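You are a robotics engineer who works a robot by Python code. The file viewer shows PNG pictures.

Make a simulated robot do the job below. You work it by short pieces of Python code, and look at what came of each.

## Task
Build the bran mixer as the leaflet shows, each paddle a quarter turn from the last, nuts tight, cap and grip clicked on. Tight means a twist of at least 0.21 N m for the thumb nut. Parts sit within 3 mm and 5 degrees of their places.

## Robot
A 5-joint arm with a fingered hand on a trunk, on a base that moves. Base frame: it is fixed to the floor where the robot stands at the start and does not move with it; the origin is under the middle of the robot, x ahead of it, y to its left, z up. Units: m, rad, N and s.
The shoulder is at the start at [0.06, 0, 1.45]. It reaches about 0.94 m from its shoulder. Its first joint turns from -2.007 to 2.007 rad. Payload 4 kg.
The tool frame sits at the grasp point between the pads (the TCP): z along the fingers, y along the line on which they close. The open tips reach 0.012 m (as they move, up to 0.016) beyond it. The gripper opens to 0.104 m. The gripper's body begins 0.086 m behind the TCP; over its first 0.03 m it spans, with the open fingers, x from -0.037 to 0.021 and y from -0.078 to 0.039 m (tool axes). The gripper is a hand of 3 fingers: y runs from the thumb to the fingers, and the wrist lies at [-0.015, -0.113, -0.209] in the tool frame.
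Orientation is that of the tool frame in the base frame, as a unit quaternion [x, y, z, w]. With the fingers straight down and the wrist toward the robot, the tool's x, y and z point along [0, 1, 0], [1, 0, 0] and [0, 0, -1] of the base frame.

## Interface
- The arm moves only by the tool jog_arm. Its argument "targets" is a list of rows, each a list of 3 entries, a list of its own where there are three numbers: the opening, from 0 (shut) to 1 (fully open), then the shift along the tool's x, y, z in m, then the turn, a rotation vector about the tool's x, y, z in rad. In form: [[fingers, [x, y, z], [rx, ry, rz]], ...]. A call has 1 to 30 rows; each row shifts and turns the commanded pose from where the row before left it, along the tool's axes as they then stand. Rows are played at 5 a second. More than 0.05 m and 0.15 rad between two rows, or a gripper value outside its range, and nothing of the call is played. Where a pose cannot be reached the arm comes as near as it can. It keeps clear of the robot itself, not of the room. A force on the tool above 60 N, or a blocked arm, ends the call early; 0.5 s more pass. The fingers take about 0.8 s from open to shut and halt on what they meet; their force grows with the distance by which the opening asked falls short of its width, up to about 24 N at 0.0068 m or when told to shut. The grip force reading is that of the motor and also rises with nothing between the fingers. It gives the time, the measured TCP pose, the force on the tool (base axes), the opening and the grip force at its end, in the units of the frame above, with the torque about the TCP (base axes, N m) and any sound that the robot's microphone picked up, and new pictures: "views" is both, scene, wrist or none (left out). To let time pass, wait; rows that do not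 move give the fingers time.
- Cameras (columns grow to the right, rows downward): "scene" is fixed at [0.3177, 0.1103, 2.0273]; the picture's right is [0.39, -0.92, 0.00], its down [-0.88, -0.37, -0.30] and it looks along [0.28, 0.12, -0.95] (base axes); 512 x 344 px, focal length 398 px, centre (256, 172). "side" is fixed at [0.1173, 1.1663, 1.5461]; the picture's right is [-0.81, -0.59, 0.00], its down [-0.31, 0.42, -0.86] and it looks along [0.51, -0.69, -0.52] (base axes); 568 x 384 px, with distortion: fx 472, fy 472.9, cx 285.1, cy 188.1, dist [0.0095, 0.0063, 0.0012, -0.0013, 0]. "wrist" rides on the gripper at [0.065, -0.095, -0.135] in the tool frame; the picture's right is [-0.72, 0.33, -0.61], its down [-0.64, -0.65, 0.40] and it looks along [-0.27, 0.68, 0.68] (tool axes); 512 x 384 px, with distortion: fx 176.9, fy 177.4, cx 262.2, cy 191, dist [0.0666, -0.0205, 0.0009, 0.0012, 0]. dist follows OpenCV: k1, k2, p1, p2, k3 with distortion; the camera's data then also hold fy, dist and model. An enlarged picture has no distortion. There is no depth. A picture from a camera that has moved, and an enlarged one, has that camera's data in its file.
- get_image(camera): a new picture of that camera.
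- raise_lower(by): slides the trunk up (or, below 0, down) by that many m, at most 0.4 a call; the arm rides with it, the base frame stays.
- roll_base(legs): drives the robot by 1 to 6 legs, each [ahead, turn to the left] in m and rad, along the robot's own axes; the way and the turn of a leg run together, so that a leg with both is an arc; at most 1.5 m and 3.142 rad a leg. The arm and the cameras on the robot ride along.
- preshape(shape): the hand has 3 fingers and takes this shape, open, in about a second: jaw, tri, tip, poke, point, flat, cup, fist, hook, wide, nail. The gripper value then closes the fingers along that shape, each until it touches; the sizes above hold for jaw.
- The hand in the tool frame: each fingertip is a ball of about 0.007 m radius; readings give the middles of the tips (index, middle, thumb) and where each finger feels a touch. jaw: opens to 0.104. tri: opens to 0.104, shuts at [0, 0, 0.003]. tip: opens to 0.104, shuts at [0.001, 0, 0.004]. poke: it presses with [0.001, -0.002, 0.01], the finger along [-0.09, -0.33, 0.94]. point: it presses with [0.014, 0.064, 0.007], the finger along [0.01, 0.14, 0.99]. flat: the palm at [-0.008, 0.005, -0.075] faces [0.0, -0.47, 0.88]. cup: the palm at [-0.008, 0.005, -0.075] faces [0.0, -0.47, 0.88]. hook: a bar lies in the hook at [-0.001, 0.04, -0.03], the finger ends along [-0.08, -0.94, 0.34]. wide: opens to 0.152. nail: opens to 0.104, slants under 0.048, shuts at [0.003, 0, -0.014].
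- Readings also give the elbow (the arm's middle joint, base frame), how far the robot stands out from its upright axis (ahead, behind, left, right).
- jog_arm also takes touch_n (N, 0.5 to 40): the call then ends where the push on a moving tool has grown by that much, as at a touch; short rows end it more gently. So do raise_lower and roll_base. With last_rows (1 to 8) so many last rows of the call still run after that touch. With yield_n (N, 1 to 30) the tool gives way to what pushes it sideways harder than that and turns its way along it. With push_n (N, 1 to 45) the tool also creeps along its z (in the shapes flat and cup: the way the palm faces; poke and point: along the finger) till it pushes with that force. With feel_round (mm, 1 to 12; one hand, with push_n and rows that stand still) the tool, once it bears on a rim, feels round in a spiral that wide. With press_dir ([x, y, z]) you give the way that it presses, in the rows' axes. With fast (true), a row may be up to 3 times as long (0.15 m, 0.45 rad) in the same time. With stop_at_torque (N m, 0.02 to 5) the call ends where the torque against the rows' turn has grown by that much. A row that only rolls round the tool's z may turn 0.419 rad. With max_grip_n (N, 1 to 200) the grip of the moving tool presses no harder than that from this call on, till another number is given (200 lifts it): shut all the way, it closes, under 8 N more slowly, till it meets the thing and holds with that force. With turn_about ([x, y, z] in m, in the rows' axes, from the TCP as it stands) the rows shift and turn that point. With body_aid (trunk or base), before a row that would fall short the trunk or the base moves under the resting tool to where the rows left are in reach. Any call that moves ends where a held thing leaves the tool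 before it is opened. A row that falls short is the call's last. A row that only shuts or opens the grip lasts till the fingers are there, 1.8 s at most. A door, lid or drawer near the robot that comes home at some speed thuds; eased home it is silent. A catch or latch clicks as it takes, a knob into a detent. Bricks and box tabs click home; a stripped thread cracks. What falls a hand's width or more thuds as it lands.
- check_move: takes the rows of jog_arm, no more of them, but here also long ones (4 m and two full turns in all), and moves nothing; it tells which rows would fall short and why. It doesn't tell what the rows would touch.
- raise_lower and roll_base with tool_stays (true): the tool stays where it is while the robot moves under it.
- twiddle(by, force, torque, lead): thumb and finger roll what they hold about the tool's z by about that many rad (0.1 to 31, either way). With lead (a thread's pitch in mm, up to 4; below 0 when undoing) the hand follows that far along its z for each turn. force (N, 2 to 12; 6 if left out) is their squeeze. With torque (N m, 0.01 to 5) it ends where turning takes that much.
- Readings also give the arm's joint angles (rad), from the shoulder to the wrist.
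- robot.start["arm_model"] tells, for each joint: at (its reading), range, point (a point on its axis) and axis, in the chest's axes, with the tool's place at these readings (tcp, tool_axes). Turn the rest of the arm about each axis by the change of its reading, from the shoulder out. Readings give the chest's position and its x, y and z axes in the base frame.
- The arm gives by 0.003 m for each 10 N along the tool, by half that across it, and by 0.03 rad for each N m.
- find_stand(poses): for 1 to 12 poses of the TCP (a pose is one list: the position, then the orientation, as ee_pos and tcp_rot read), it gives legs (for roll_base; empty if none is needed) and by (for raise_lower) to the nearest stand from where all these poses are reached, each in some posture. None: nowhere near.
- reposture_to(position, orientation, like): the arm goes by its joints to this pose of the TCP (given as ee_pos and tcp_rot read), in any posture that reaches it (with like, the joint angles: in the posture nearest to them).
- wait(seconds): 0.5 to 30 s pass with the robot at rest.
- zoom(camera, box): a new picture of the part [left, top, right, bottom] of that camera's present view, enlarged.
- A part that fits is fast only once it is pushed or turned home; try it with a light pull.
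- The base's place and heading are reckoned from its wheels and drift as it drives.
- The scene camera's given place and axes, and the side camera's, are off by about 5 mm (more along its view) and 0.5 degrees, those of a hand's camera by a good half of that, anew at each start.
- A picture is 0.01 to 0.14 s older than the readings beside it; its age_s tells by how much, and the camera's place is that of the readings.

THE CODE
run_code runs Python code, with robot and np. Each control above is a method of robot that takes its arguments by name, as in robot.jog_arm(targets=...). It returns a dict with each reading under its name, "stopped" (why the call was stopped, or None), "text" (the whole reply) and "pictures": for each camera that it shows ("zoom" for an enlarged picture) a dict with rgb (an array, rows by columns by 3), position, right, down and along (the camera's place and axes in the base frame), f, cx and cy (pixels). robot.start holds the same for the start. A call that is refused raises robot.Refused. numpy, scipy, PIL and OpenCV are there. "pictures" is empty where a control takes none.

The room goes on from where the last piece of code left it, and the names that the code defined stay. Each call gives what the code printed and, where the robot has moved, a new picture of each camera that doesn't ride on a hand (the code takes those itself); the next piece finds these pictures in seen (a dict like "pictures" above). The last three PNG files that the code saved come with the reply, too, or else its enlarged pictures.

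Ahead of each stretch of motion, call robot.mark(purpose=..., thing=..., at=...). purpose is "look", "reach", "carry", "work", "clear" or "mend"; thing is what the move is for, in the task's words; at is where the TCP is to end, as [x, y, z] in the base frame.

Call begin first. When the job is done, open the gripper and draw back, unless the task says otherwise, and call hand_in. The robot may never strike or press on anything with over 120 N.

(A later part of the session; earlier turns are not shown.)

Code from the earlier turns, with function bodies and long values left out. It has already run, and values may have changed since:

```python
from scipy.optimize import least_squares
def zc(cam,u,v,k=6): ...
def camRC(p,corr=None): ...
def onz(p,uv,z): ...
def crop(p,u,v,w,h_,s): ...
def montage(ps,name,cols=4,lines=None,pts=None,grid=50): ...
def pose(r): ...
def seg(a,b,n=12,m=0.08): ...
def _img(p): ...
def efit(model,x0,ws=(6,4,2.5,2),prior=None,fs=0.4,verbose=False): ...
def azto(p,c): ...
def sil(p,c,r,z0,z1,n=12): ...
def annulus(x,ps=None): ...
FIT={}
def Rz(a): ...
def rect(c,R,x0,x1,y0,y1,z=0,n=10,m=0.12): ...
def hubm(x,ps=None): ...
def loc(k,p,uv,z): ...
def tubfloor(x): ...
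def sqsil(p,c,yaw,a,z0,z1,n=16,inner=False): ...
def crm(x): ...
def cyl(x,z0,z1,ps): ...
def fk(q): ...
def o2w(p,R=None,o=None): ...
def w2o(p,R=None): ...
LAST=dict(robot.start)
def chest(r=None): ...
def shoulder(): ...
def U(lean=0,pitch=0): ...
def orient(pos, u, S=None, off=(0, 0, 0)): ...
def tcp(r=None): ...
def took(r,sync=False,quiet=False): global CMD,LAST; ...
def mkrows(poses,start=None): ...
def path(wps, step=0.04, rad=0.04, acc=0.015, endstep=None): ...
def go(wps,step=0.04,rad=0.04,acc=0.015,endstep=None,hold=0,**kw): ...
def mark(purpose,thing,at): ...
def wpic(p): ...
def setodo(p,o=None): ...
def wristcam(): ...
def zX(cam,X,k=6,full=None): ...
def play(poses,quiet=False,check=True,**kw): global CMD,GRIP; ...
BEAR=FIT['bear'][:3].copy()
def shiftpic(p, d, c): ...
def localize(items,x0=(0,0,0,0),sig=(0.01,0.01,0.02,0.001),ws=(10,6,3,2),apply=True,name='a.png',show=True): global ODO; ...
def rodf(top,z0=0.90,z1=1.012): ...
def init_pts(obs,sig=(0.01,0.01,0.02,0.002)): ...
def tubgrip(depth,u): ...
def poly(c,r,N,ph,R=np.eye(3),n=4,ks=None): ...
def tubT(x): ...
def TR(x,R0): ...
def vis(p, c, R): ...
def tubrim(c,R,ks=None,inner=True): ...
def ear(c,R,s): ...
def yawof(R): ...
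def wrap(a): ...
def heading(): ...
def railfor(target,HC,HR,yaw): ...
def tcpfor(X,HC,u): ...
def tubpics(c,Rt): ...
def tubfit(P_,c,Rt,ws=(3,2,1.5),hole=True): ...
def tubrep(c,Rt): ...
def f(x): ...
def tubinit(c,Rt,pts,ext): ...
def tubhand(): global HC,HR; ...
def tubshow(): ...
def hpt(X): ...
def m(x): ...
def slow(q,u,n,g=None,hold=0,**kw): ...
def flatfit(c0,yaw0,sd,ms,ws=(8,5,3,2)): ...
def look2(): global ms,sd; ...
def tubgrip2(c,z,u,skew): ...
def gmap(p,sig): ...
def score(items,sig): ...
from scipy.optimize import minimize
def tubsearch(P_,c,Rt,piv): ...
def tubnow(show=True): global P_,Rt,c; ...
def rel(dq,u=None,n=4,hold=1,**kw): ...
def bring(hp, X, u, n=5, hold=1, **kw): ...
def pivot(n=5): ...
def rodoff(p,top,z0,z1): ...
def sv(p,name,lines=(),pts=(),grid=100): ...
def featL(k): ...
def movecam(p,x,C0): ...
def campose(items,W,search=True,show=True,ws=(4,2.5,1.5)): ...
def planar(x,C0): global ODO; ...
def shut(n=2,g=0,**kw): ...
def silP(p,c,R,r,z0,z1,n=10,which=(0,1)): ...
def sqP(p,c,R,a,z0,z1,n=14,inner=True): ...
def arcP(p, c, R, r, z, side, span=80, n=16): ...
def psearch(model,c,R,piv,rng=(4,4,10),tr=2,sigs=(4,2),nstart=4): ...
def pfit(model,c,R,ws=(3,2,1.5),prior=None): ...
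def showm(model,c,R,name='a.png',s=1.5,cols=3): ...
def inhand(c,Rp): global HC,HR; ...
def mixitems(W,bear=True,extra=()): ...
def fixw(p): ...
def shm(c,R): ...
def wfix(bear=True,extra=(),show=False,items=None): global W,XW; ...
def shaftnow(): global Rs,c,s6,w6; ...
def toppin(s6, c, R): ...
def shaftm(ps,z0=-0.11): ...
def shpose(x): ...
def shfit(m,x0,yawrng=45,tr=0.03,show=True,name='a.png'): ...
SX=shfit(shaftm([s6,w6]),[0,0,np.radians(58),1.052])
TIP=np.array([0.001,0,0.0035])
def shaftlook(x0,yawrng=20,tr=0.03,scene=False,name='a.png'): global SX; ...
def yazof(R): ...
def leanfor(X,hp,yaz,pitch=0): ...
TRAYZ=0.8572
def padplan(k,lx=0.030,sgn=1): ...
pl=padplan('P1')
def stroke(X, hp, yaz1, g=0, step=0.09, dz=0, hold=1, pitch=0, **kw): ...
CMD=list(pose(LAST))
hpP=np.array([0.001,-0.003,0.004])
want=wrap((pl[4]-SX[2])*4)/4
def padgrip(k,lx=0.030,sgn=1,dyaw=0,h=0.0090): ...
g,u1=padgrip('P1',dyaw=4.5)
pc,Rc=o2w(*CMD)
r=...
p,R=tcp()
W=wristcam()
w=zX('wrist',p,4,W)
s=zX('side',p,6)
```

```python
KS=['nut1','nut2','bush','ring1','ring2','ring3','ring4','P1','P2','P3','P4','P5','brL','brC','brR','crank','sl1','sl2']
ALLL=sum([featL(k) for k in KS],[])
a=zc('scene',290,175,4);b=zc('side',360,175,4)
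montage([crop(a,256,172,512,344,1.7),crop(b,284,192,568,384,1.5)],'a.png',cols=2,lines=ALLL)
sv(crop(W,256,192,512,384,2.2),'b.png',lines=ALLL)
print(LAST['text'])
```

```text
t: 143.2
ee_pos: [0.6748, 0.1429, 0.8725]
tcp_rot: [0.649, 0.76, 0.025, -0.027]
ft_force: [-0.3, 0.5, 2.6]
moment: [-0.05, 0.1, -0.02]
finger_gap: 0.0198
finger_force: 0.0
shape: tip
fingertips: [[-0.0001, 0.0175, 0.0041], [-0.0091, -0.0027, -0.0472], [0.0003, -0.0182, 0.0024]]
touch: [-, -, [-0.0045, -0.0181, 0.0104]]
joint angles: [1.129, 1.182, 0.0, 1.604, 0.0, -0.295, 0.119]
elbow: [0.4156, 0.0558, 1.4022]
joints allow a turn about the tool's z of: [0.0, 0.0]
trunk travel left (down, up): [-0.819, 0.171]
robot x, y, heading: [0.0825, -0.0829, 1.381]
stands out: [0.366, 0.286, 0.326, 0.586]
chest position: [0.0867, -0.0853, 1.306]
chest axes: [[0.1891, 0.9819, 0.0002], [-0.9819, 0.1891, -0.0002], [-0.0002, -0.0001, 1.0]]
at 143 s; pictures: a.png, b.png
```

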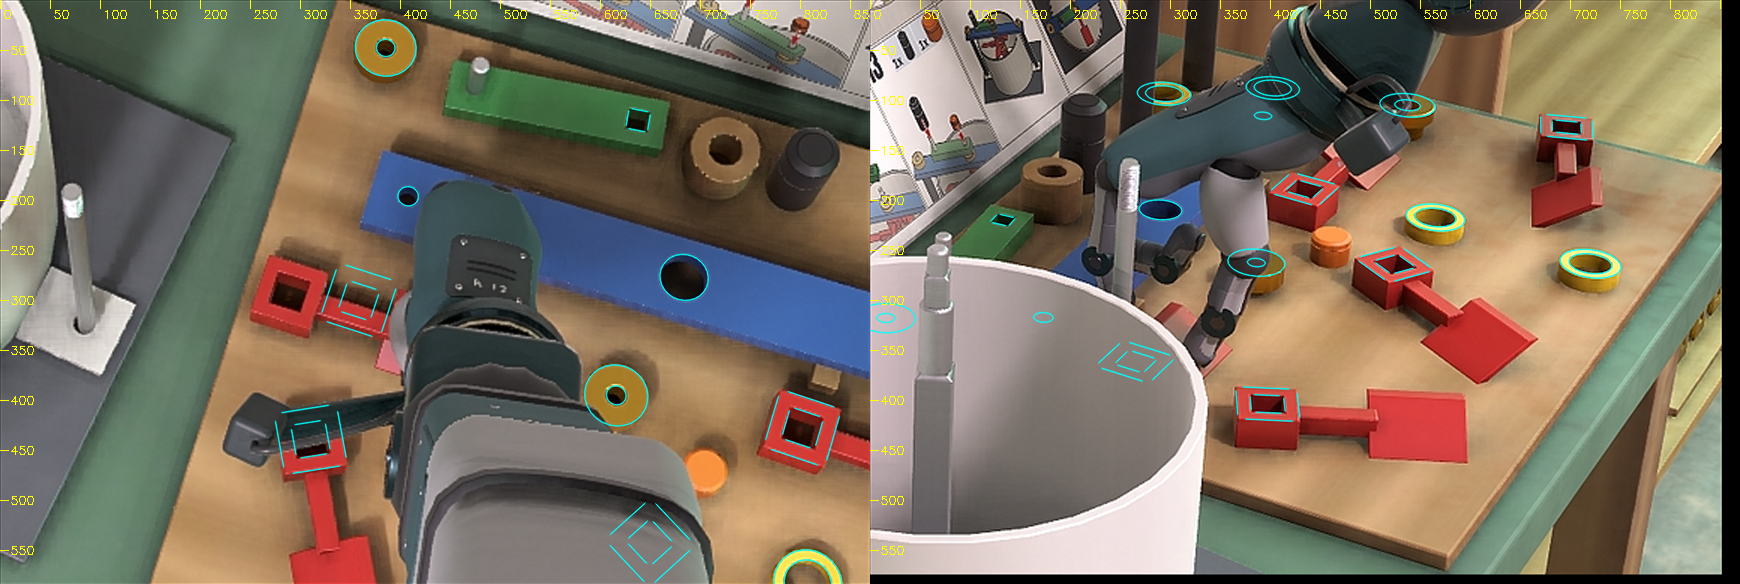

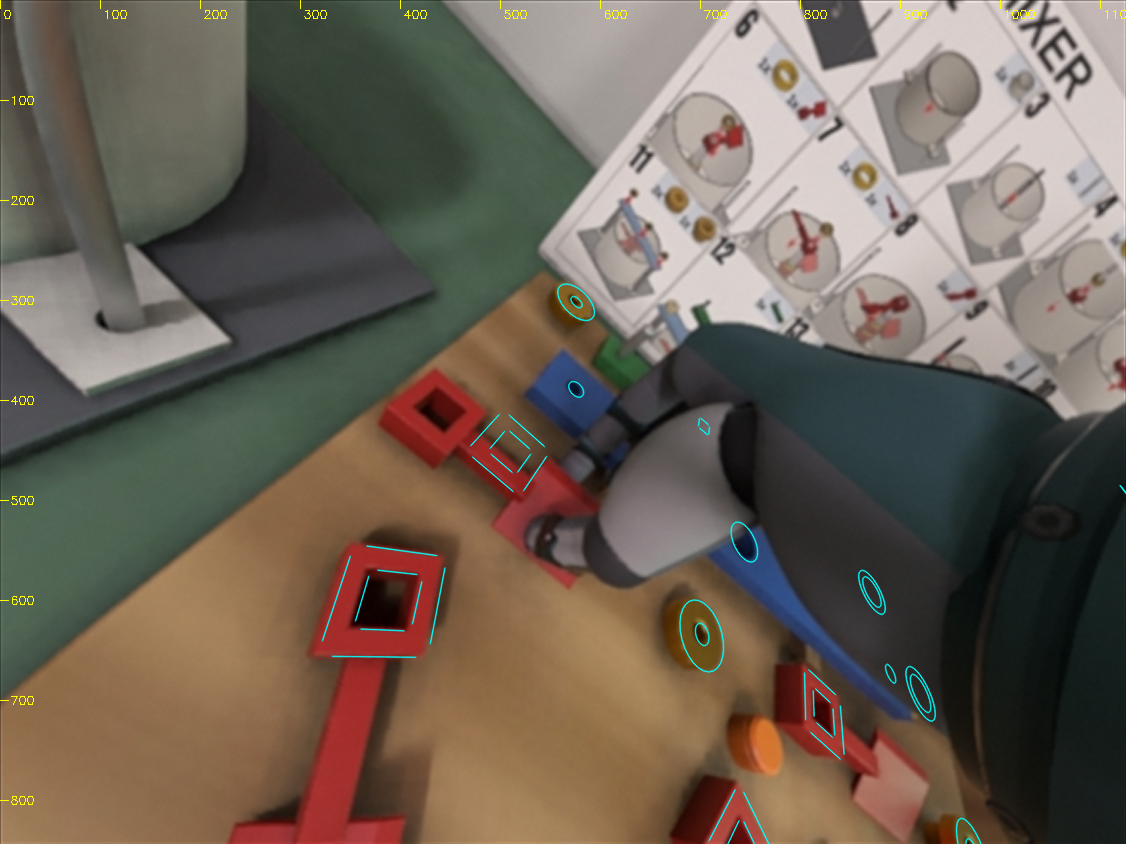

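```python
mark('mend','paddle 1',[0.671,0.175,0.87])
r=rel([0,0,0.028],n=3,hold=0)
def padedges(c,R,blade=True):
    L=[Q for a in(0.0139,0.0076) for Q in rect(c,R,-a,a,-a,a,n=6)]
    L+=[seg(c+R@[0.016,s*0.0046,-0.0045],c+R@[0.045,s*0.0046,-0.0045],8) for s in(1,-1)]
    if blade:L+=[seg(c+R@[0.046,-0.0168,-0.0152],c+R@[0.0896,-0.0168,-0.0152],10),seg(c+R@[0.046,0.0165,0],c+R@[0.0896,0.0165,0],10)]
    return L
def padfit(k,ps,c0,yaw0,rng=(0.006,12),show=True):
    def pose_(x):return np.array([x[0],x[1],0.8733]),Rz(x[2])
    sc=lambda x,sig:score([(p,np.concatenate(padedges(*pose_(x))),1) for p in ps],sig)
    g=np.linspace(-rng[0],rng[0],7)
    G=sorted([(sc([c0[0]+a,c0[1]+b,yaw0+y],3),c0[0]+a,c0[1]+b,yaw0+y) for a in g for b in g for y in np.radians(np.linspace(-rng[1],rng[1],9))],reverse=True);best=None
    S_=np.array([.001,.001,.02])
    for t in G[:4]:
        v=minimize(lambda v:-sc(v*S_,1.2),np.array(t[1:])/S_,method='Nelder-Mead',options=dict(maxfev=150,initial_simplex=np.array(t[1:])/S_+np.vstack([np.zeros(3),np.eye(3)])))
        if best is None or v.fun<best.fun:best=v
    x=efit(lambda x:[(p,Q) for p in ps for Q in padedges(*pose_(x))],best.x*S_,ws=(2,1.5),verbose=True)
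    FIT[k]=np.array([x[0],x[1],0.8733,x[2],0.0139,0.0076]);print(k,FIT[k][:2],np.degrees(x[2]).round(1))
    if show:showm(lambda c,R:[(p,Q) for p in ps for Q in padedges(c,R)],*pose_(x),s=1.5)
c0=onz(a,(289/1.7,295/1.7),0.8733);W=wristcam()
padfit('P1',[zX('scene',c0-[0,0.03,0],6),zX('wrist',c0-[0,0.025,0],3,W)],c0,FIT['P1'][3])
print(np.array([q for g_,q,R_ in path([(np.array([0.677,0.162,1.08]),u1,0.18)])])[:2])
```

```text
t 144.1 tcp [0.6773 0.1412 0.9   ] lean/pitch [-4.21 -0.17] yaz 9.0 F [0.0, 0.3, -0.3] M [-0.01, 0.0, -0.02] gap 0.0197 0.1 stop None {}
med res px 0.31 inl 0.69
P1 [0.6663 0.2034] -86.1
[[0.677  0.1436 0.9106]
 [0.677  0.1465 0.9367]]
at 144 s; pictures: scene, side, a.png
```

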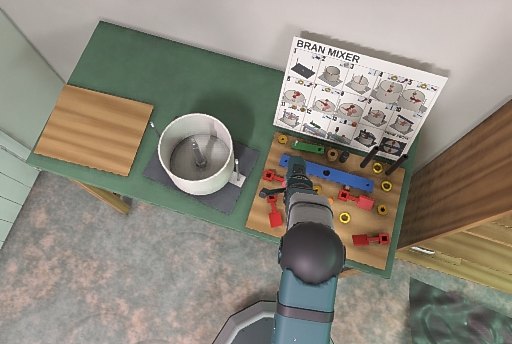

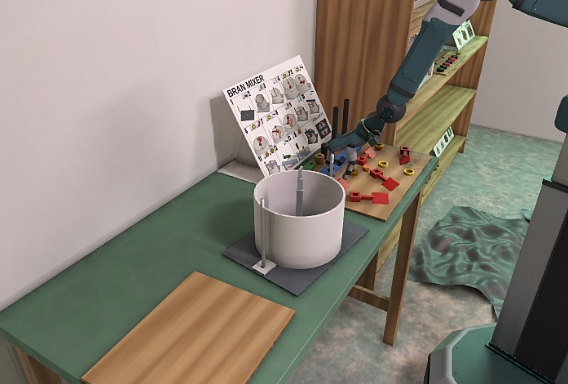

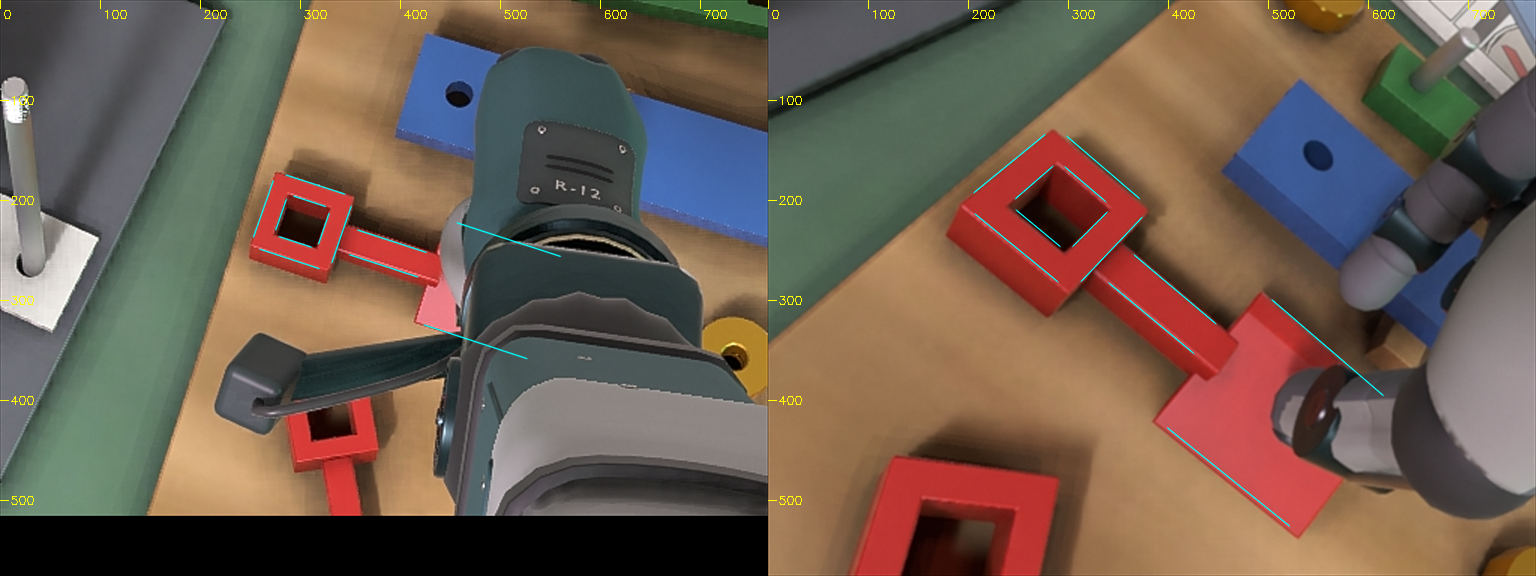

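```python
def arrive(k,lx,sgn,dyaw):
    g,u=padgrip(k,lx,sgn,dyaw);R=orient(g,u);x=FIT[k];Rp=Rz(x[3]+np.radians(dyaw));cc=g+R@TIP-Rp@[lx,0,0];cc[2]=x[2]
    hc=R.T@(cc-g);hr=R.T@Rp;return yawof(orient(np.array([BEAR[0],BEAR[1],1.01]),u,None,hc)@hr),hc,hr
dy=least_squares(lambda d:wrap((arrive('P1',0.03,1,d[0])[0]-SX[2])*4),[4.]).x[0];print(dy)
g,u1=padgrip('P1',dyaw=dy);_,HC,HR=arrive('P1',0.03,1,dy)
mark('reach','paddle 1',g)
r=go([(g+[0,0,0.028],u1,0.18)],step=0.015,acc=0.008)
r=go([(g,u1,0.18)],step=0.01,acc=0.008,endstep=0.005)
r=shut(2,max_grip_n=10);print(r['fingertips'])
mark('carry','paddle 1',[0.64,0.385,0.92])
r=rel([0,0,0.04],n=5,hold=1);print(r['fingertips'])
p,R=tcp();c=p+R@HC;Rp=R@HR;W=wristcam();w=zX('wrist',c-[0,0.02,0],3.5,W);s=zX('scene',c-[0,0.02,0],6)
padm=lambda c,R:[(q,Q) for q in(w,s) for Q in padedges(c,R,q is w)]
c,Rp=psearch(padm,c,Rp,p,rng=(6,6,8));c,Rp=pfit(padm,c,Rp);showm(padm,c,Rp);inhand(c,Rp)
```

```text
7.784291321849257
t 145.3 tcp [0.6694 0.1724 0.8999] lean/pitch [-4.06 -0.1 ] yaz 12.01 F [-0.4, -0.5, -0.4] M [-0.03, 0.04, -0.01] gap 0.0197 0.0 stop None {}
t 146.4 tcp [0.6697 0.1733 0.8706] lean/pitch [-4.06 -0.1 ] yaz 12.01 F [-0.1, -0.1, -0.5] M [0.05, -0.01, -0.03] gap 0.0197 0.1 stop None {}
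t 147.7 tcp [0.6698 0.1732 0.8709] lean/pitch [-4.06 -0.1 ] yaz 12.01 F [-0.3, -0.2, -0.5] M [0.02, 0.02, -0.03] gap 0.0069 9.7 stop None {'touch': [[0.0008, 0.0041, 0.004], None, [-0.0008, -0.0062, 0.0023]]}
[[0.0009, 0.0082, 0.0047], [-0.0092, -0.002, -0.0505], [-0.0007, -0.0116, 0.0024]]
t 149.1 tcp [0.6677 0.1733 0.9105] lean/pitch [-4.05 -0.26] yaz 12.01 F [-0.3, -0.6, 0.3] M [0.04, -0.04, -0.01] gap 0.006 9.6 stop None {'touch': [[0.0014, 0.0039, 0.0044], None, [-0.0006, -0.0062, 0.0031]]}
[[0.0009, 0.0082, 0.0047], [-0.0093, -0.0021, -0.0592], [0.0003, -0.0125, 0.0024]]
med res px 0.36 inl 0.68
c [0.6618 0.2034 0.9094] up [0.0367 0.0628 0.9973] yaw -79.46 | in hand [0.0305 0.0005 0.0033] lean/pitch [-7.13 -3.07] yaw -91.47
at 149 s; pictures: scene, side, a.png
```

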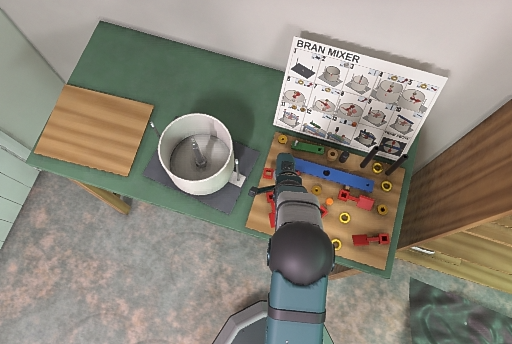

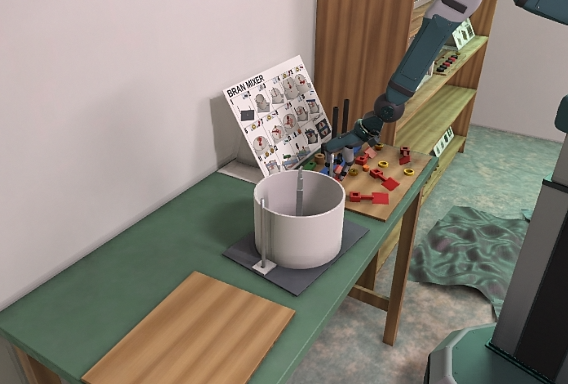

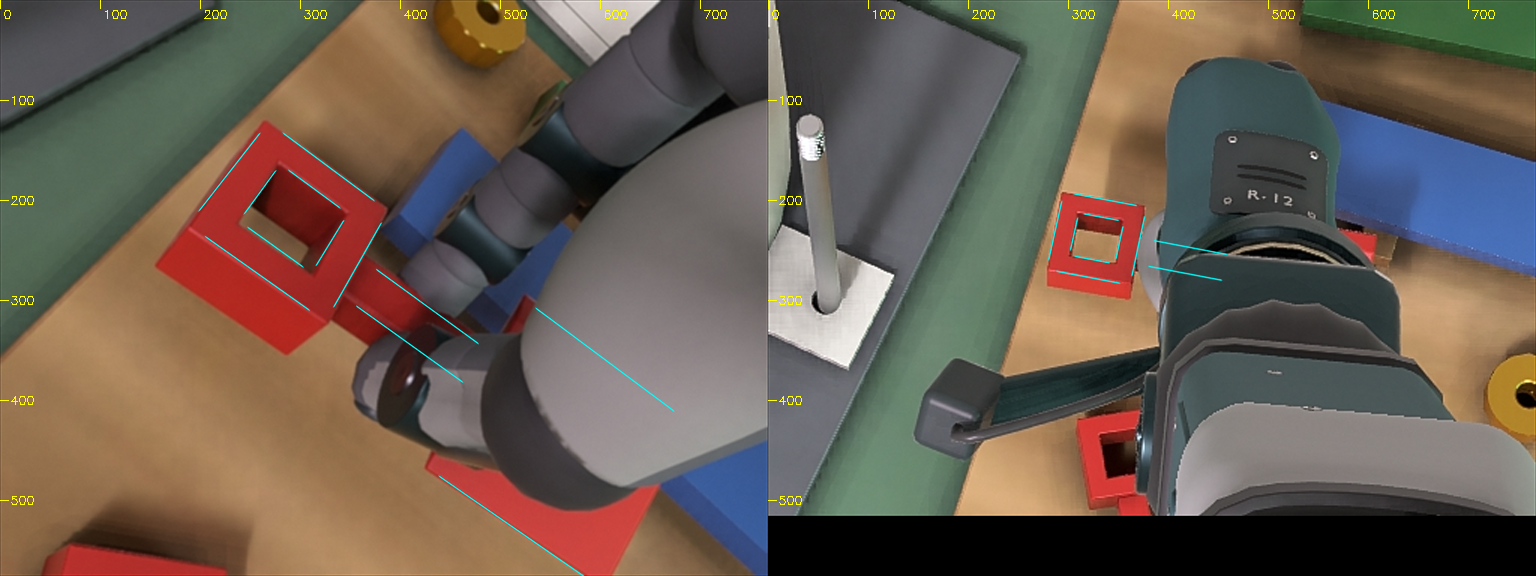

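```python
import types
names=[n for n,v in globals().items() if isinstance(v,types.FunctionType)]
W=wristcam()
s_=robot.get_image(camera='side')['pictures']['side']; c_=robot.get_image(camera='scene')['pictures']['scene']
from PIL import Image
Image.fromarray(W['rgb']).resize((1024,768)).save('a.png')
Image.fromarray(s_['rgb']).resize((1136,768)).save('b.png')
Image.fromarray(c_['rgb']).resize((1024,688)).save('c.png')
print(robot.start['arm_model'])
print(HC,HR,SX)
```

```text
{'at': [-0.60598, 1.18386, 0.0, 2.55097, 0.0, -1.23901, 0.00506], 'range': [[-1.95477, 1.95477], [-0.31416, 2.70526], [0.0, 0.0], [0.03491, 2.56563], [0.0, 0.0], [-2.00713, 2.00713], [-3.00197, 3.00197]], 'point': [[0.06, -0.0002, -0.0999], [0.06, -0.0002, 0.0001], [0.1375, 0.0535, 0.0385], [0.3299, 0.1868, 0.0936], [0.3032, 0.1683, -0.0214], [0.1924, 0.0916, -0.2214], [0.227, 0.1156, -0.2773]], 'axis': [[0.0, 0.0002, -1.0], [-0.5696, 0.8219, 0.0001], [0.0, 0.0, 0.0], [-0.5696, 0.8219, 0.0001], [0.0, 0.0, 0.0], [-0.5696, 0.8219, 0.0001], [0.4947, 0.343, -0.7985]], 'slides': [False, False, False, False, False, False, False], 'tcp': [0.277, 0.1689, -0.4305], 'tool_axes': [[-0.5663, 0.8242, 0.0032], [0.8242, 0.5663, 0.0001], [-0.0017, 0.0027, -1.0]]}
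[0.0305 0.0005 0.0033] [[-0.9918 -0.0319  0.124 ]
 [-0.0254  0.9982  0.0536]
 [-0.1255  0.05   -0.9908]] [ 0.0056 -0.0049  0.5195  1.0515]
at 149 s; pictures: a.png, b.png, c.png
```

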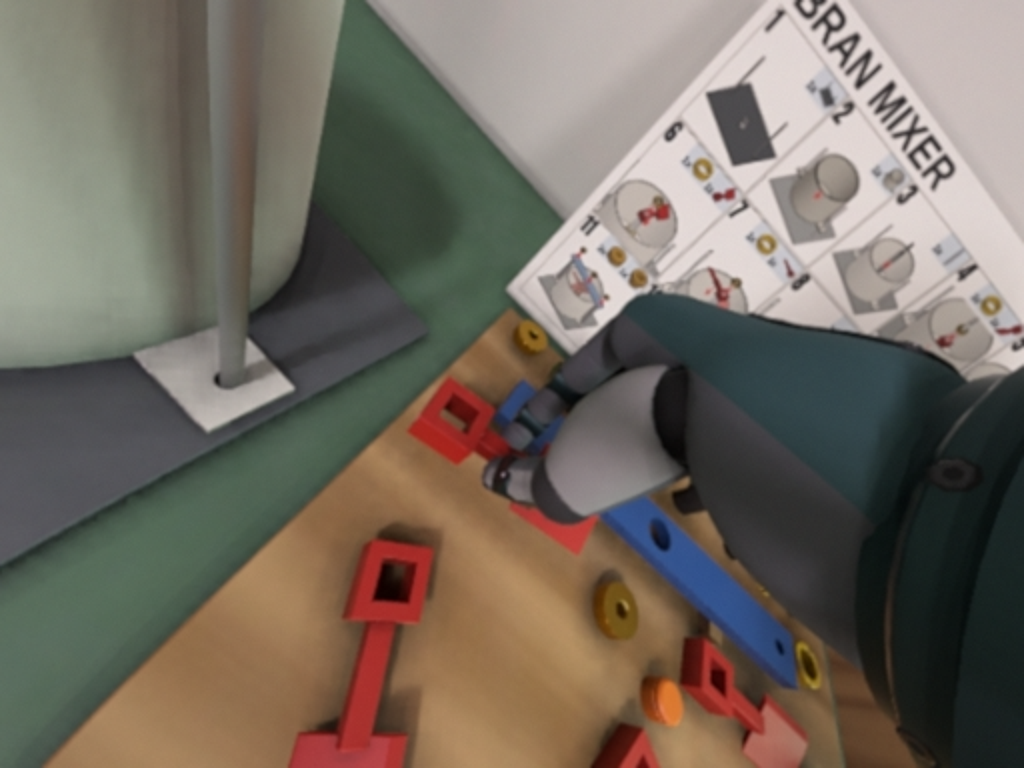

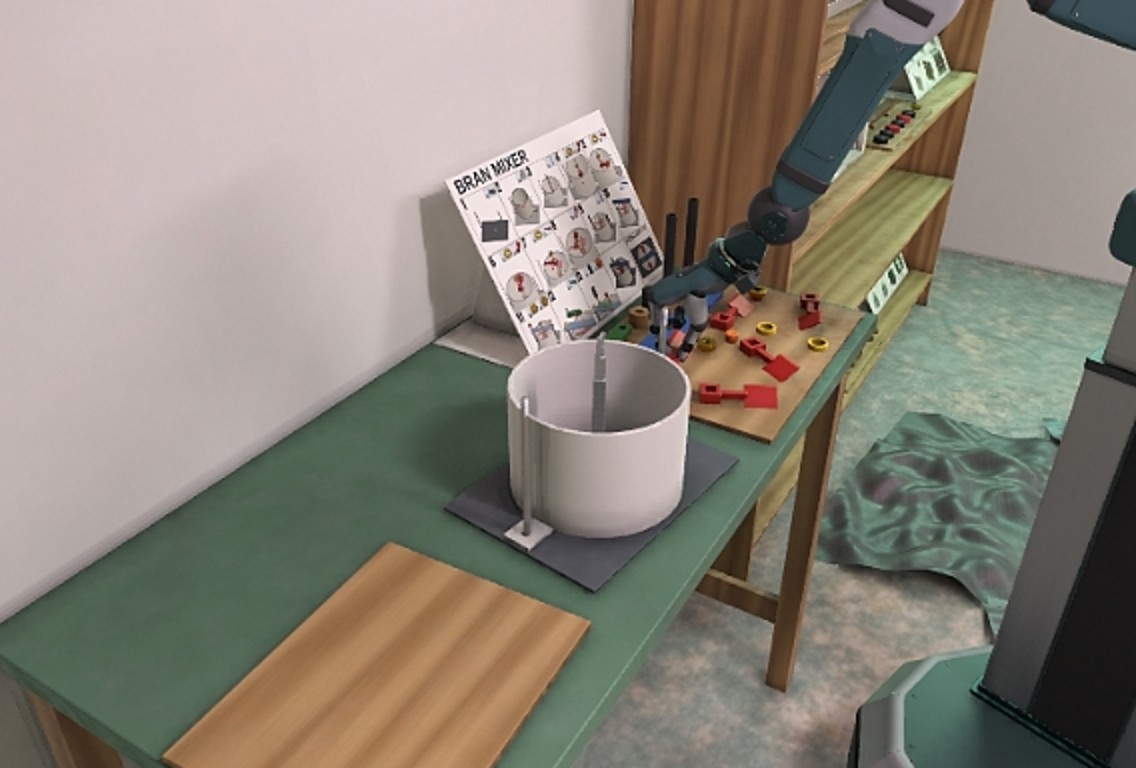

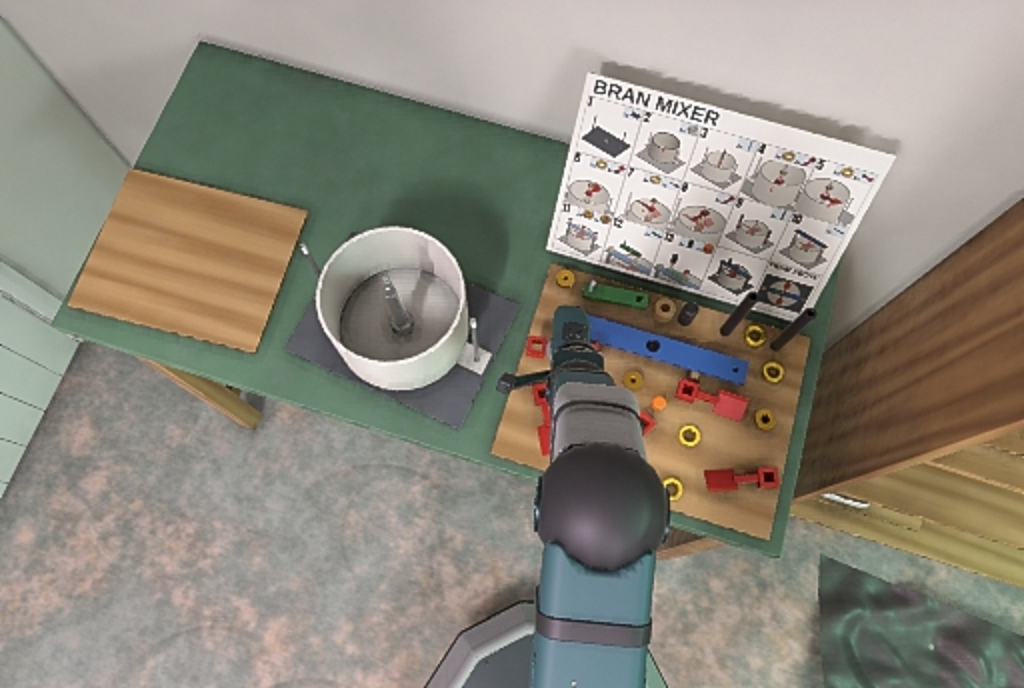

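```python
ST,SR=shpose(SX);print(ST)
u=-HR[:,2]
for l in(-7.1,-6,-5,-4):
  for pt in (-3.1,-2):
    u=U(l,pt);X=ST+[0,0,0.03];R=orient(X,u,None,HC);print(l,pt,np.degrees(yawof(R@HR)).round(1),(R@HR)[:,2],X-R@HC)
```

```text
[0.6274 0.4103 1.0515]
-7.1 -3.1 -64.9 [-0.0007  0.0003  1.    ] [0.6407 0.3827 1.0809]
-7.1 -2 -65.1 [0.0165 0.0088 0.9998] [0.6406 0.3826 1.0809]
-6 -3.1 -63.5 [-0.0097  0.0172  0.9998] [0.6413 0.383  1.0815]
-6 -2 -63.7 [0.0073 0.0262 0.9996] [0.6412 0.383  1.0815]
-5 -3.1 -62.3 [-0.0186  0.0322  0.9993] [0.6419 0.3833 1.082 ]
-5 -2 -62.4 [-0.0018  0.0416  0.9991] [0.6418 0.3833 1.082 ]
-4 -3.1 -61.0 [-0.0282  0.0468  0.9985] [0.6425 0.3837 1.0826]
-4 -2 -61.1 [-0.0115  0.0566  0.9983] [0.6424 0.3836 1.0826]
at 149 s; pictures: none, as the robot has not moved
```

```python
u1=U(-5.3,-2.5);X=ST+[0,0,0.025];q=tcpfor(X,HC,u1)
mark('carry','paddle 1',[q[0],q[1],0.92])
r=go([([0.667,0.178,1.02],u1),([0.655,0.27,1.095],u1),(q+[0,-0.01,0.012],u1),(q,u1)],step=0.04,rad=0.05,acc=0.012,endstep=0.006,hold=1)
x=wfix(bear=False,extra=['nut1'])
p,R=tcp();c=p+R@HC;Rp=R@HR
w=fixw(zX('wrist',c+[0,0,-0.03],3,W));s=zX('side',c+[0,0,-0.02],6)
print(c,np.degrees(yawof(Rp)))
showm(lambda c_,R_:[(q_,Q) for q_ in (w,s) for Q in padedges(c_,R_)]+shaftm([w,s])(ST,SR),c,Rp,s=1.6)
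```

```text
t 152.1 tcp [0.6409 0.3857 1.0764] lean/pitch [-5.08 -2.07] yaz 29.02 F [0.7, 0.0, -0.1] M [0.0, 0.02, 0.03] gap 0.0061 10.0 stop None {'touch': [[0.0017, 0.0037, 0.004], None, [0.0005, -0.0063, 0.0032]]}
med res px 0.46 inl 0.62
camera shift mm [1.4089 0.8575 0.945 ] rot deg [-0.1008  0.1     0.1087]
[0.6265 0.4128 1.0759] -62.50749328674752
at 152 s; pictures: scene, side, a.png
```

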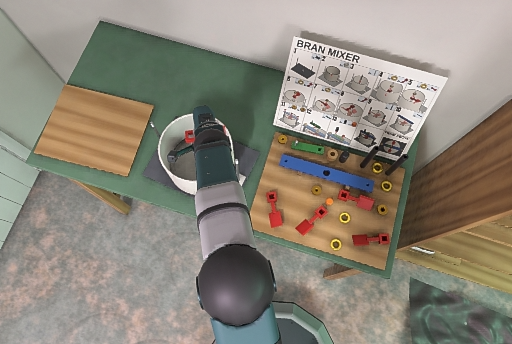

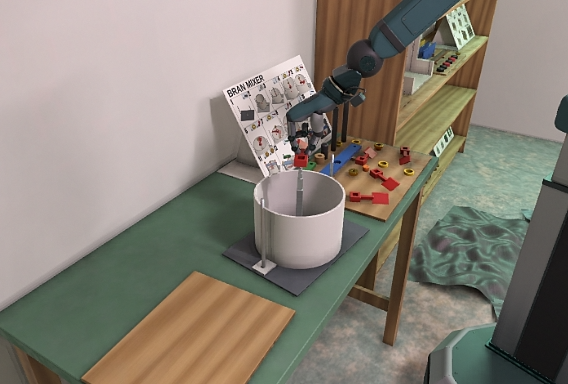

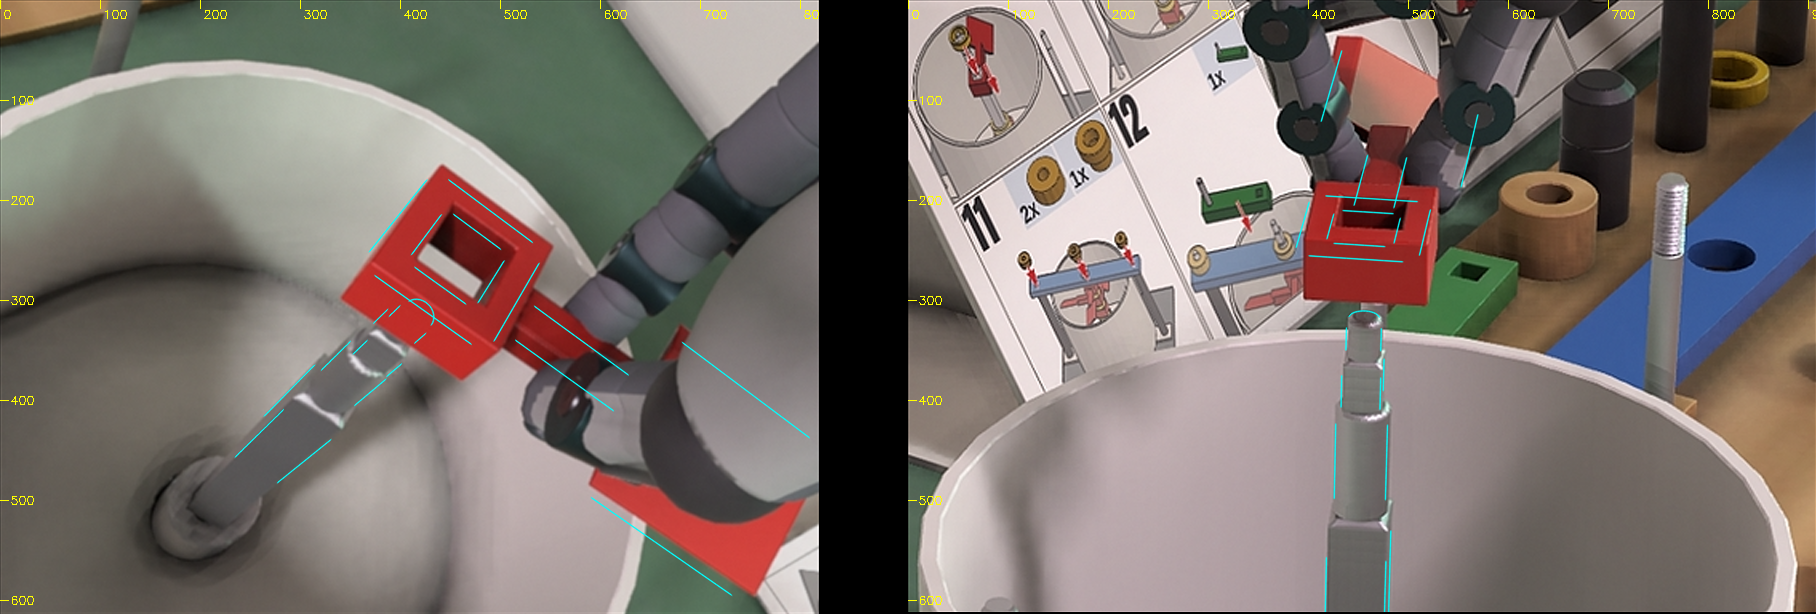

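```python
def hubE(q,c,R,blade=False):
    v=(camRC(q)[1]-c)@R;a=0.0139
    L=[Q for b in(a,0.0076) for Q in rect(c,R,-b,b,-b,b,n=6)]
    # visible bottom edges and upright silhouettes
    if v[0]<-a:L.append(seg(c+R@[-a,-a,-0.016],c+R@[-a,a,-0.016],8))
    if v[1]>a:L.append(seg(c+R@[-a,a,-0.016],c+R@[a,a,-0.016],8))
    if v[1]<-a:L.append(seg(c+R@[-a,-a,-0.016],c+R@[a,-a,-0.016],8))
    L+=sqP(q,c,R,a,-0.001,-0.015,5,False)
    if blade:
        L+=[seg(c+R@[0.05,-0.0168,-0.0152],c+R@[0.0896,-0.0168,-0.0152],10)]
    return L
hm=lambda c,R:[(w,Q) for Q in hubE(w,c,R,True)]+[(s,Q) for Q in hubE(s,c,R)]
c1,R1=psearch(hm,c,Rp,c,rng=(4,6,4),tr=3)
c1,R1=pfit(hm,c1,R1)
showm(hm,c1,R1,s=1.6)
inhand(c1,R1)
SX=shfit(shaftm([s,w]),SX,6,0.006,show=False);ST,SR=shpose(SX)
print('hub-shaft mm',(c1-ST)*1000)
```

```text
med res px 0.38 inl 0.66
c [0.6254 0.4117 1.0803] up [0.0118 0.044  0.999 ] yaw -61.28 | in hand [ 0.0305 -0.0007 -0.0013] lean/pitch [-6.96 -3.88] yaw -90.3
med res px 0.16 inl 0.77
shaft top [0.6269 0.4106 1.052 ] off mm [ 0.5381 -0.6564] tilt deg [ 0.17 -0.2 ] yaw 29.73
hub-shaft mm [-1.4739  1.1689 28.375 ]
at 152 s; pictures: a.png
```

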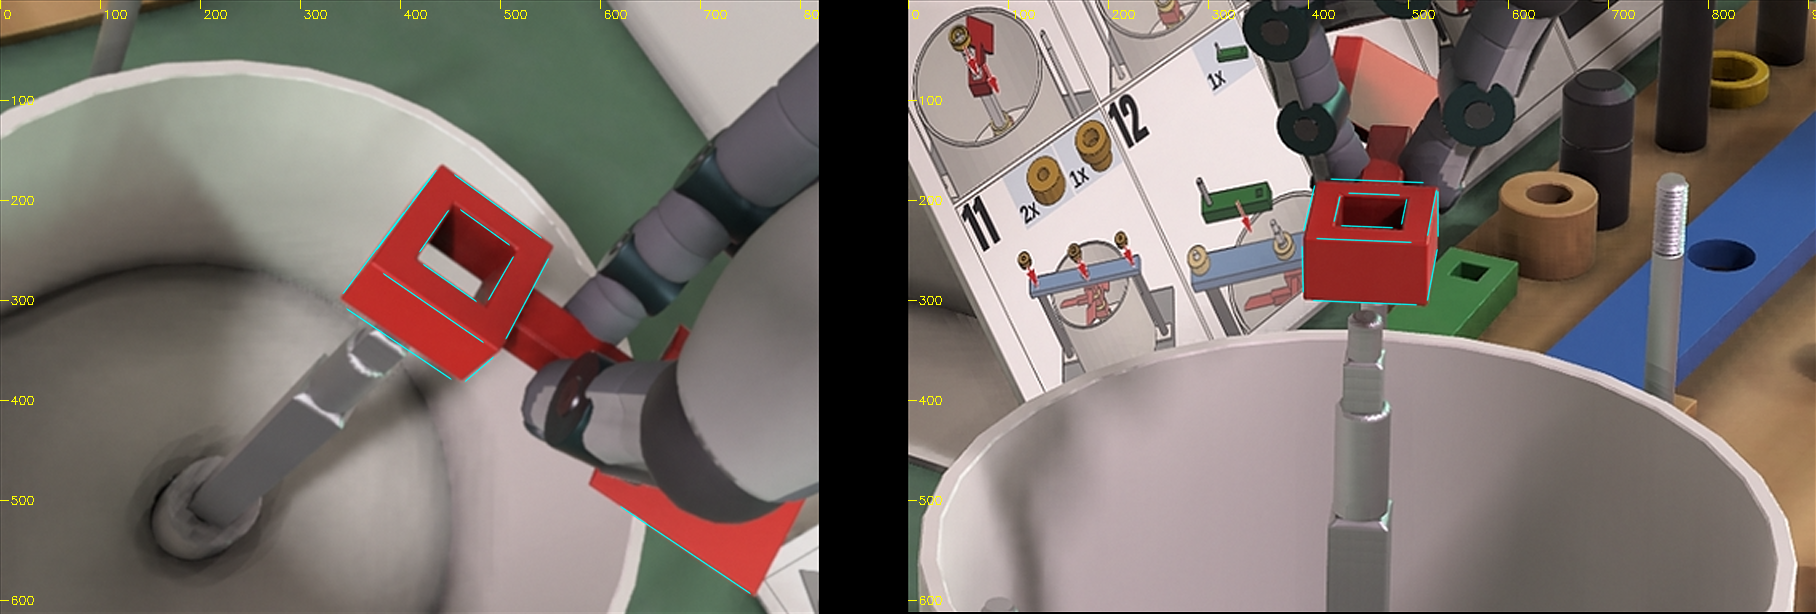

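```python
u1=U(-6.2,-3.8)
def shaftat(z):
    return ST+SR[:,2]*(z-ST[2])/SR[2,2]
hb=hpt([0,0,-0.012])
r=bring(hb,shaftat(1.060),u1,n=2,hold=0)
r=rel([0,0,-0.052],n=7,hold=1,touch_n=3)
def padlook(show=True,rng=(3,3,3),zs=-0.02):
    global w,s,c1,R1,hm
    x=wfix(bear=False,extra=['nut1'])
    p,R=tcp();c=p+R@HC;Rp=R@HR
    w=fixw(zX('wrist',c+[0,0,zs],3,W));s=zX('side',c+[0,0,0],6)
    hm=lambda c,R:[(w,Q) for Q in hubE(w,c,R,True)]+[(s,Q) for Q in hubE(s,c,R)]
    c1,R1=psearch(hm,c,Rp,c,rng=rng,tr=2,nstart=2);c1,R1=pfit(hm,c1,R1)
    if show:showm(hm,c1,R1,s=1.6)
    inhand(c1,R1)
padlook()
```

```text
t 153.0 tcp [0.6424 0.3845 1.0681] lean/pitch [-6.04 -3.6 ] yaz 28.1 F [-0.8, 0.6, -0.9] M [0.01, -0.04, -0.04] gap 0.0061 10.3 stop None {'touch': [[0.0006, 0.0039, 0.0036], None, [0.0004, -0.0067, 0.0025]]}
t 155.7 tcp [0.6429 0.3834 1.0153] lean/pitch [-5.94 -3.66] yaz 28.1 F [0.0, -1.5, -1.1] M [0.0, -0.03, 0.0] gap 0.0063 10.2 stop None {'touch': [[0.001, 0.004, 0.0043], None, [0.0002, -0.0054, 0.0029]]}
med res px 0.46 inl 0.59
camera shift mm [0.2936 0.7727 1.1012] rot deg [-0.0464 -0.1116 -0.0514]
med res px 0.3 inl 0.74
c [0.6272 0.4104 1.0193] up [-0.0262  0.0017  0.9997] yaw -62.61 | in hand [ 0.0315 -0.0008 -0.0008] lean/pitch [-6.73 -2.39] yaw -90.71
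at 156 s; pictures: scene, side, a.png
```

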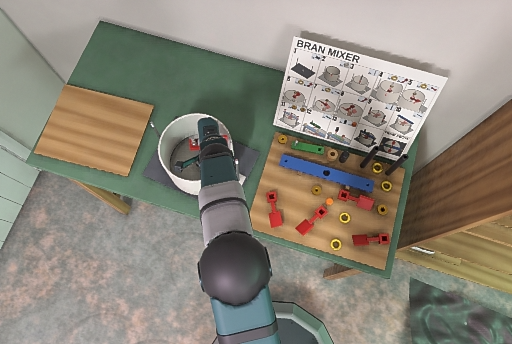

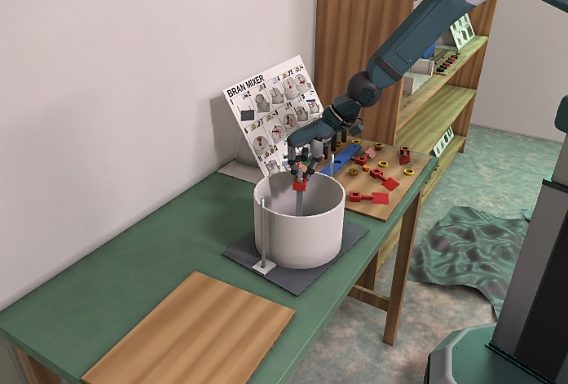

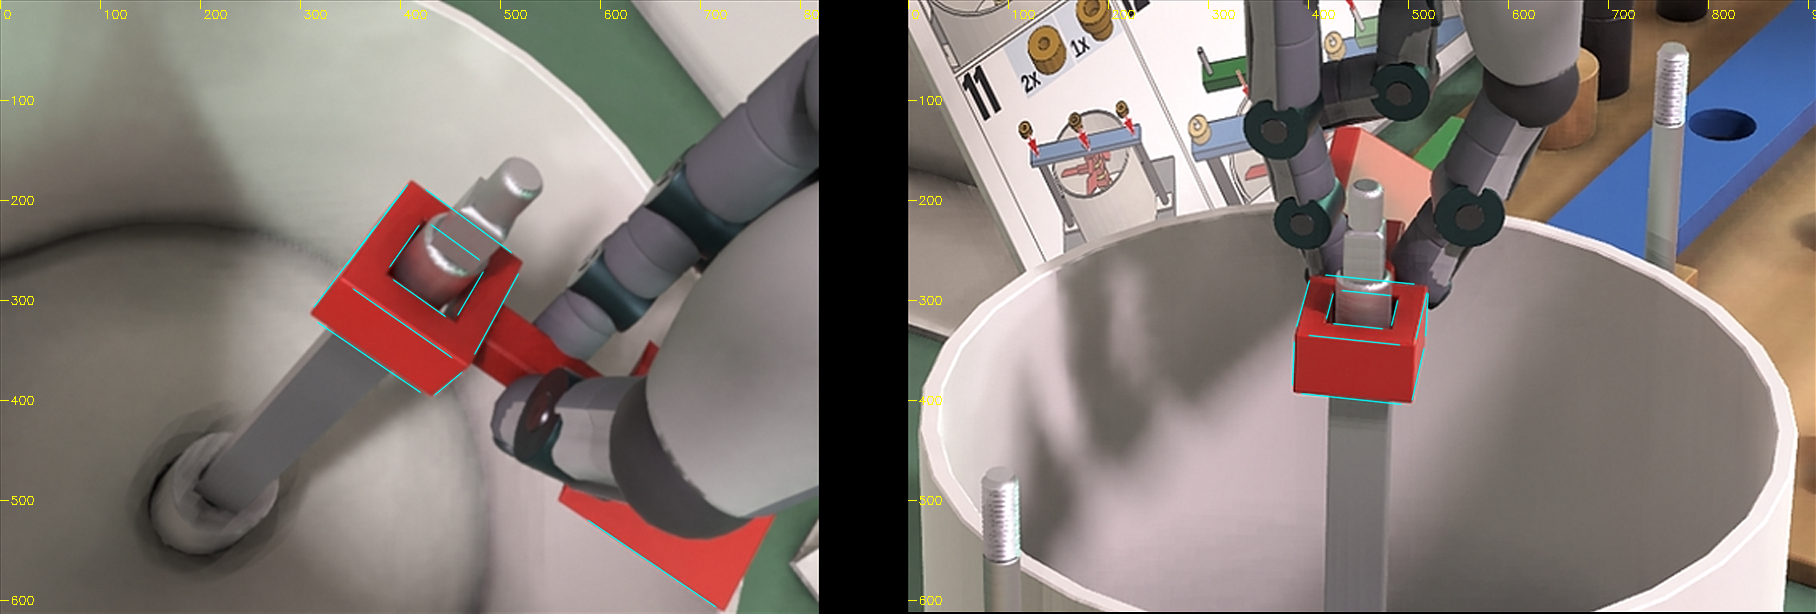

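```python
u1=U(-5.5,-3.0)
r=bring(hpt([0,0,-0.016]),shaftat(1.001),u1,n=2,hold=0)
r=rel([0,0,-0.012],n=4,hold=1)
padlook(rng=(3,8,3))
```

```text
t 156.4 tcp [0.6419 0.3833 1.015 ] lean/pitch [-5.23 -2.77] yaz 28.89 F [-0.6, -0.3, 0.0] M [0.0, 0.02, 0.02] gap 0.0069 9.4 stop None {'touch': [[0.0005, 0.0045, 0.0045], None, [-0.0001, -0.0062, 0.0026]]}
t 157.5 tcp [0.6426 0.3828 1.0013] lean/pitch [-5.19 -2.93] yaz 28.98 F [-0.6, -0.4, -0.3] M [-0.02, 0.02, 0.02] gap 0.0069 9.7 stop None {'touch': [[0.0006, 0.0038, 0.0038], None, [-0.0001, -0.0058, 0.0026]]}
med res px 0.52 inl 0.6
camera shift mm [ 1.0166  0.3306 -0.3529] rot deg [0.0879 0.0257 0.021 ]
med res px 0.21 inl 0.79
c [0.6274 0.4104 1.006 ] up [-0.0171 -0.0025  0.9999] yaw -63.15 | in hand [ 0.0318  0.0003 -0.0018] lean/pitch [-5.54 -2.01] yaw -92.13
at 158 s; pictures: scene, side, a.png
```

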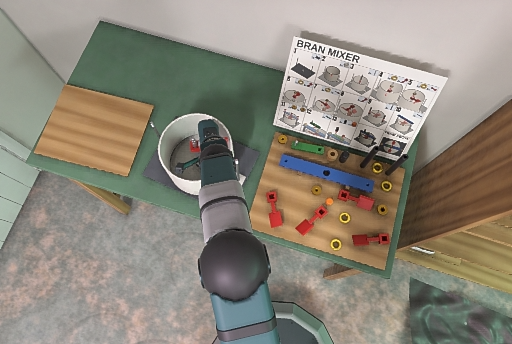

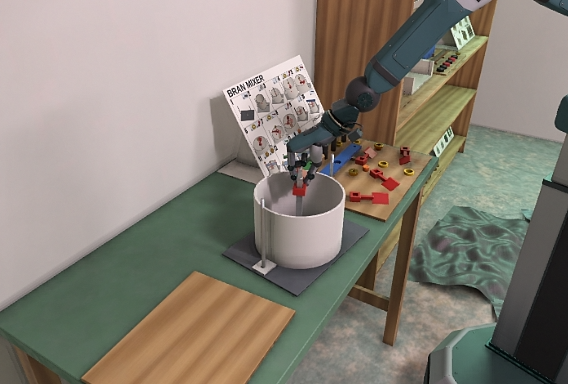

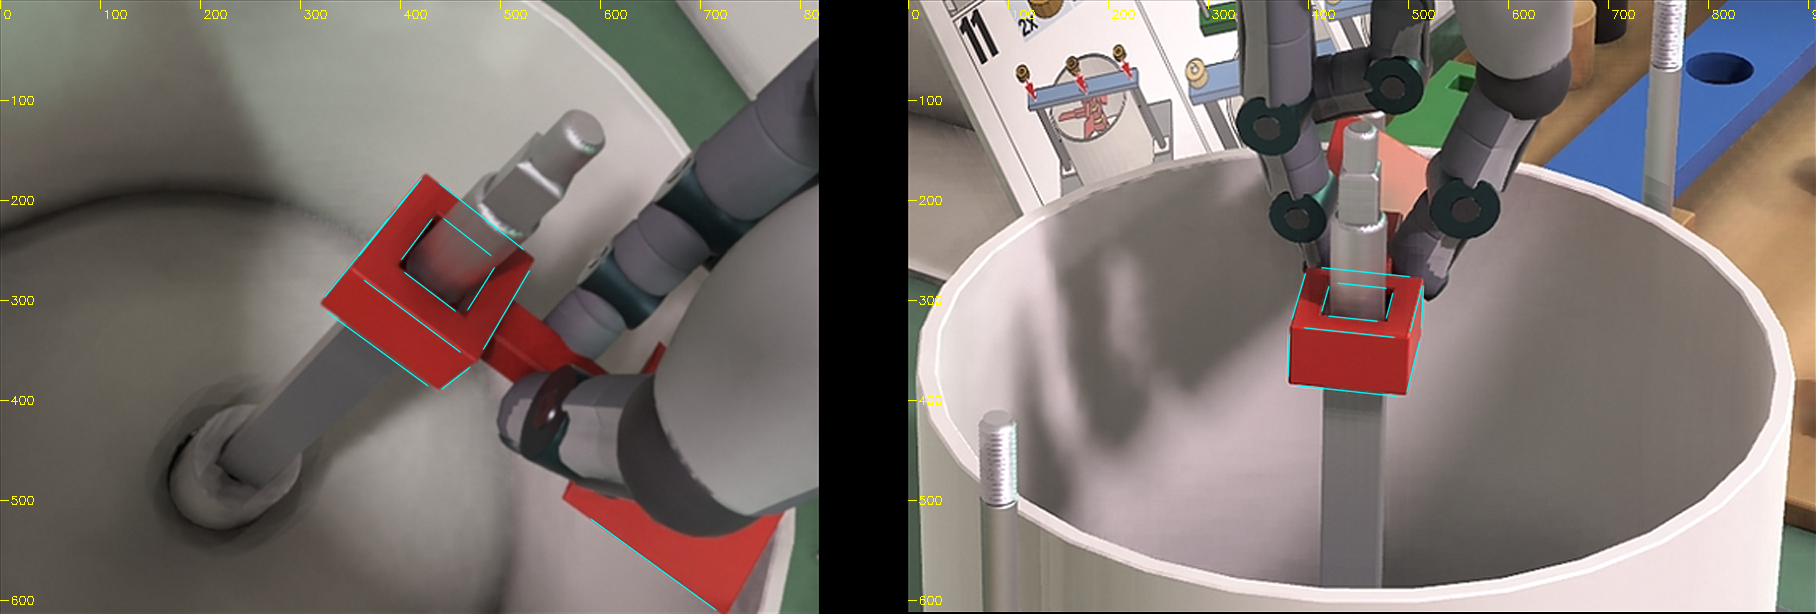

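```python
r=rel([-0.0008,0.0006,-0.090],n=12,hold=1,touch_n=3.5)
W=wristcam();sv(crop(W,256,192,512,384,2),'a.png')
sv(zX('side',BEAR+[0,0,0.15],4),'b.png');
```

```text
t 162.2 tcp [0.6416 0.3833 0.9121] lean/pitch [-5.19 -2.93] yaz 28.98 F [0.5, -0.7, -0.1] M [-0.02, -0.01, 0.0] gap 0.0069 9.7 stop None {'touch': [[0.0016, 0.0041, 0.0034], None, [-0.0002, -0.0061, 0.0029]]}
at 162 s; pictures: scene, side, a.png, b.png
```

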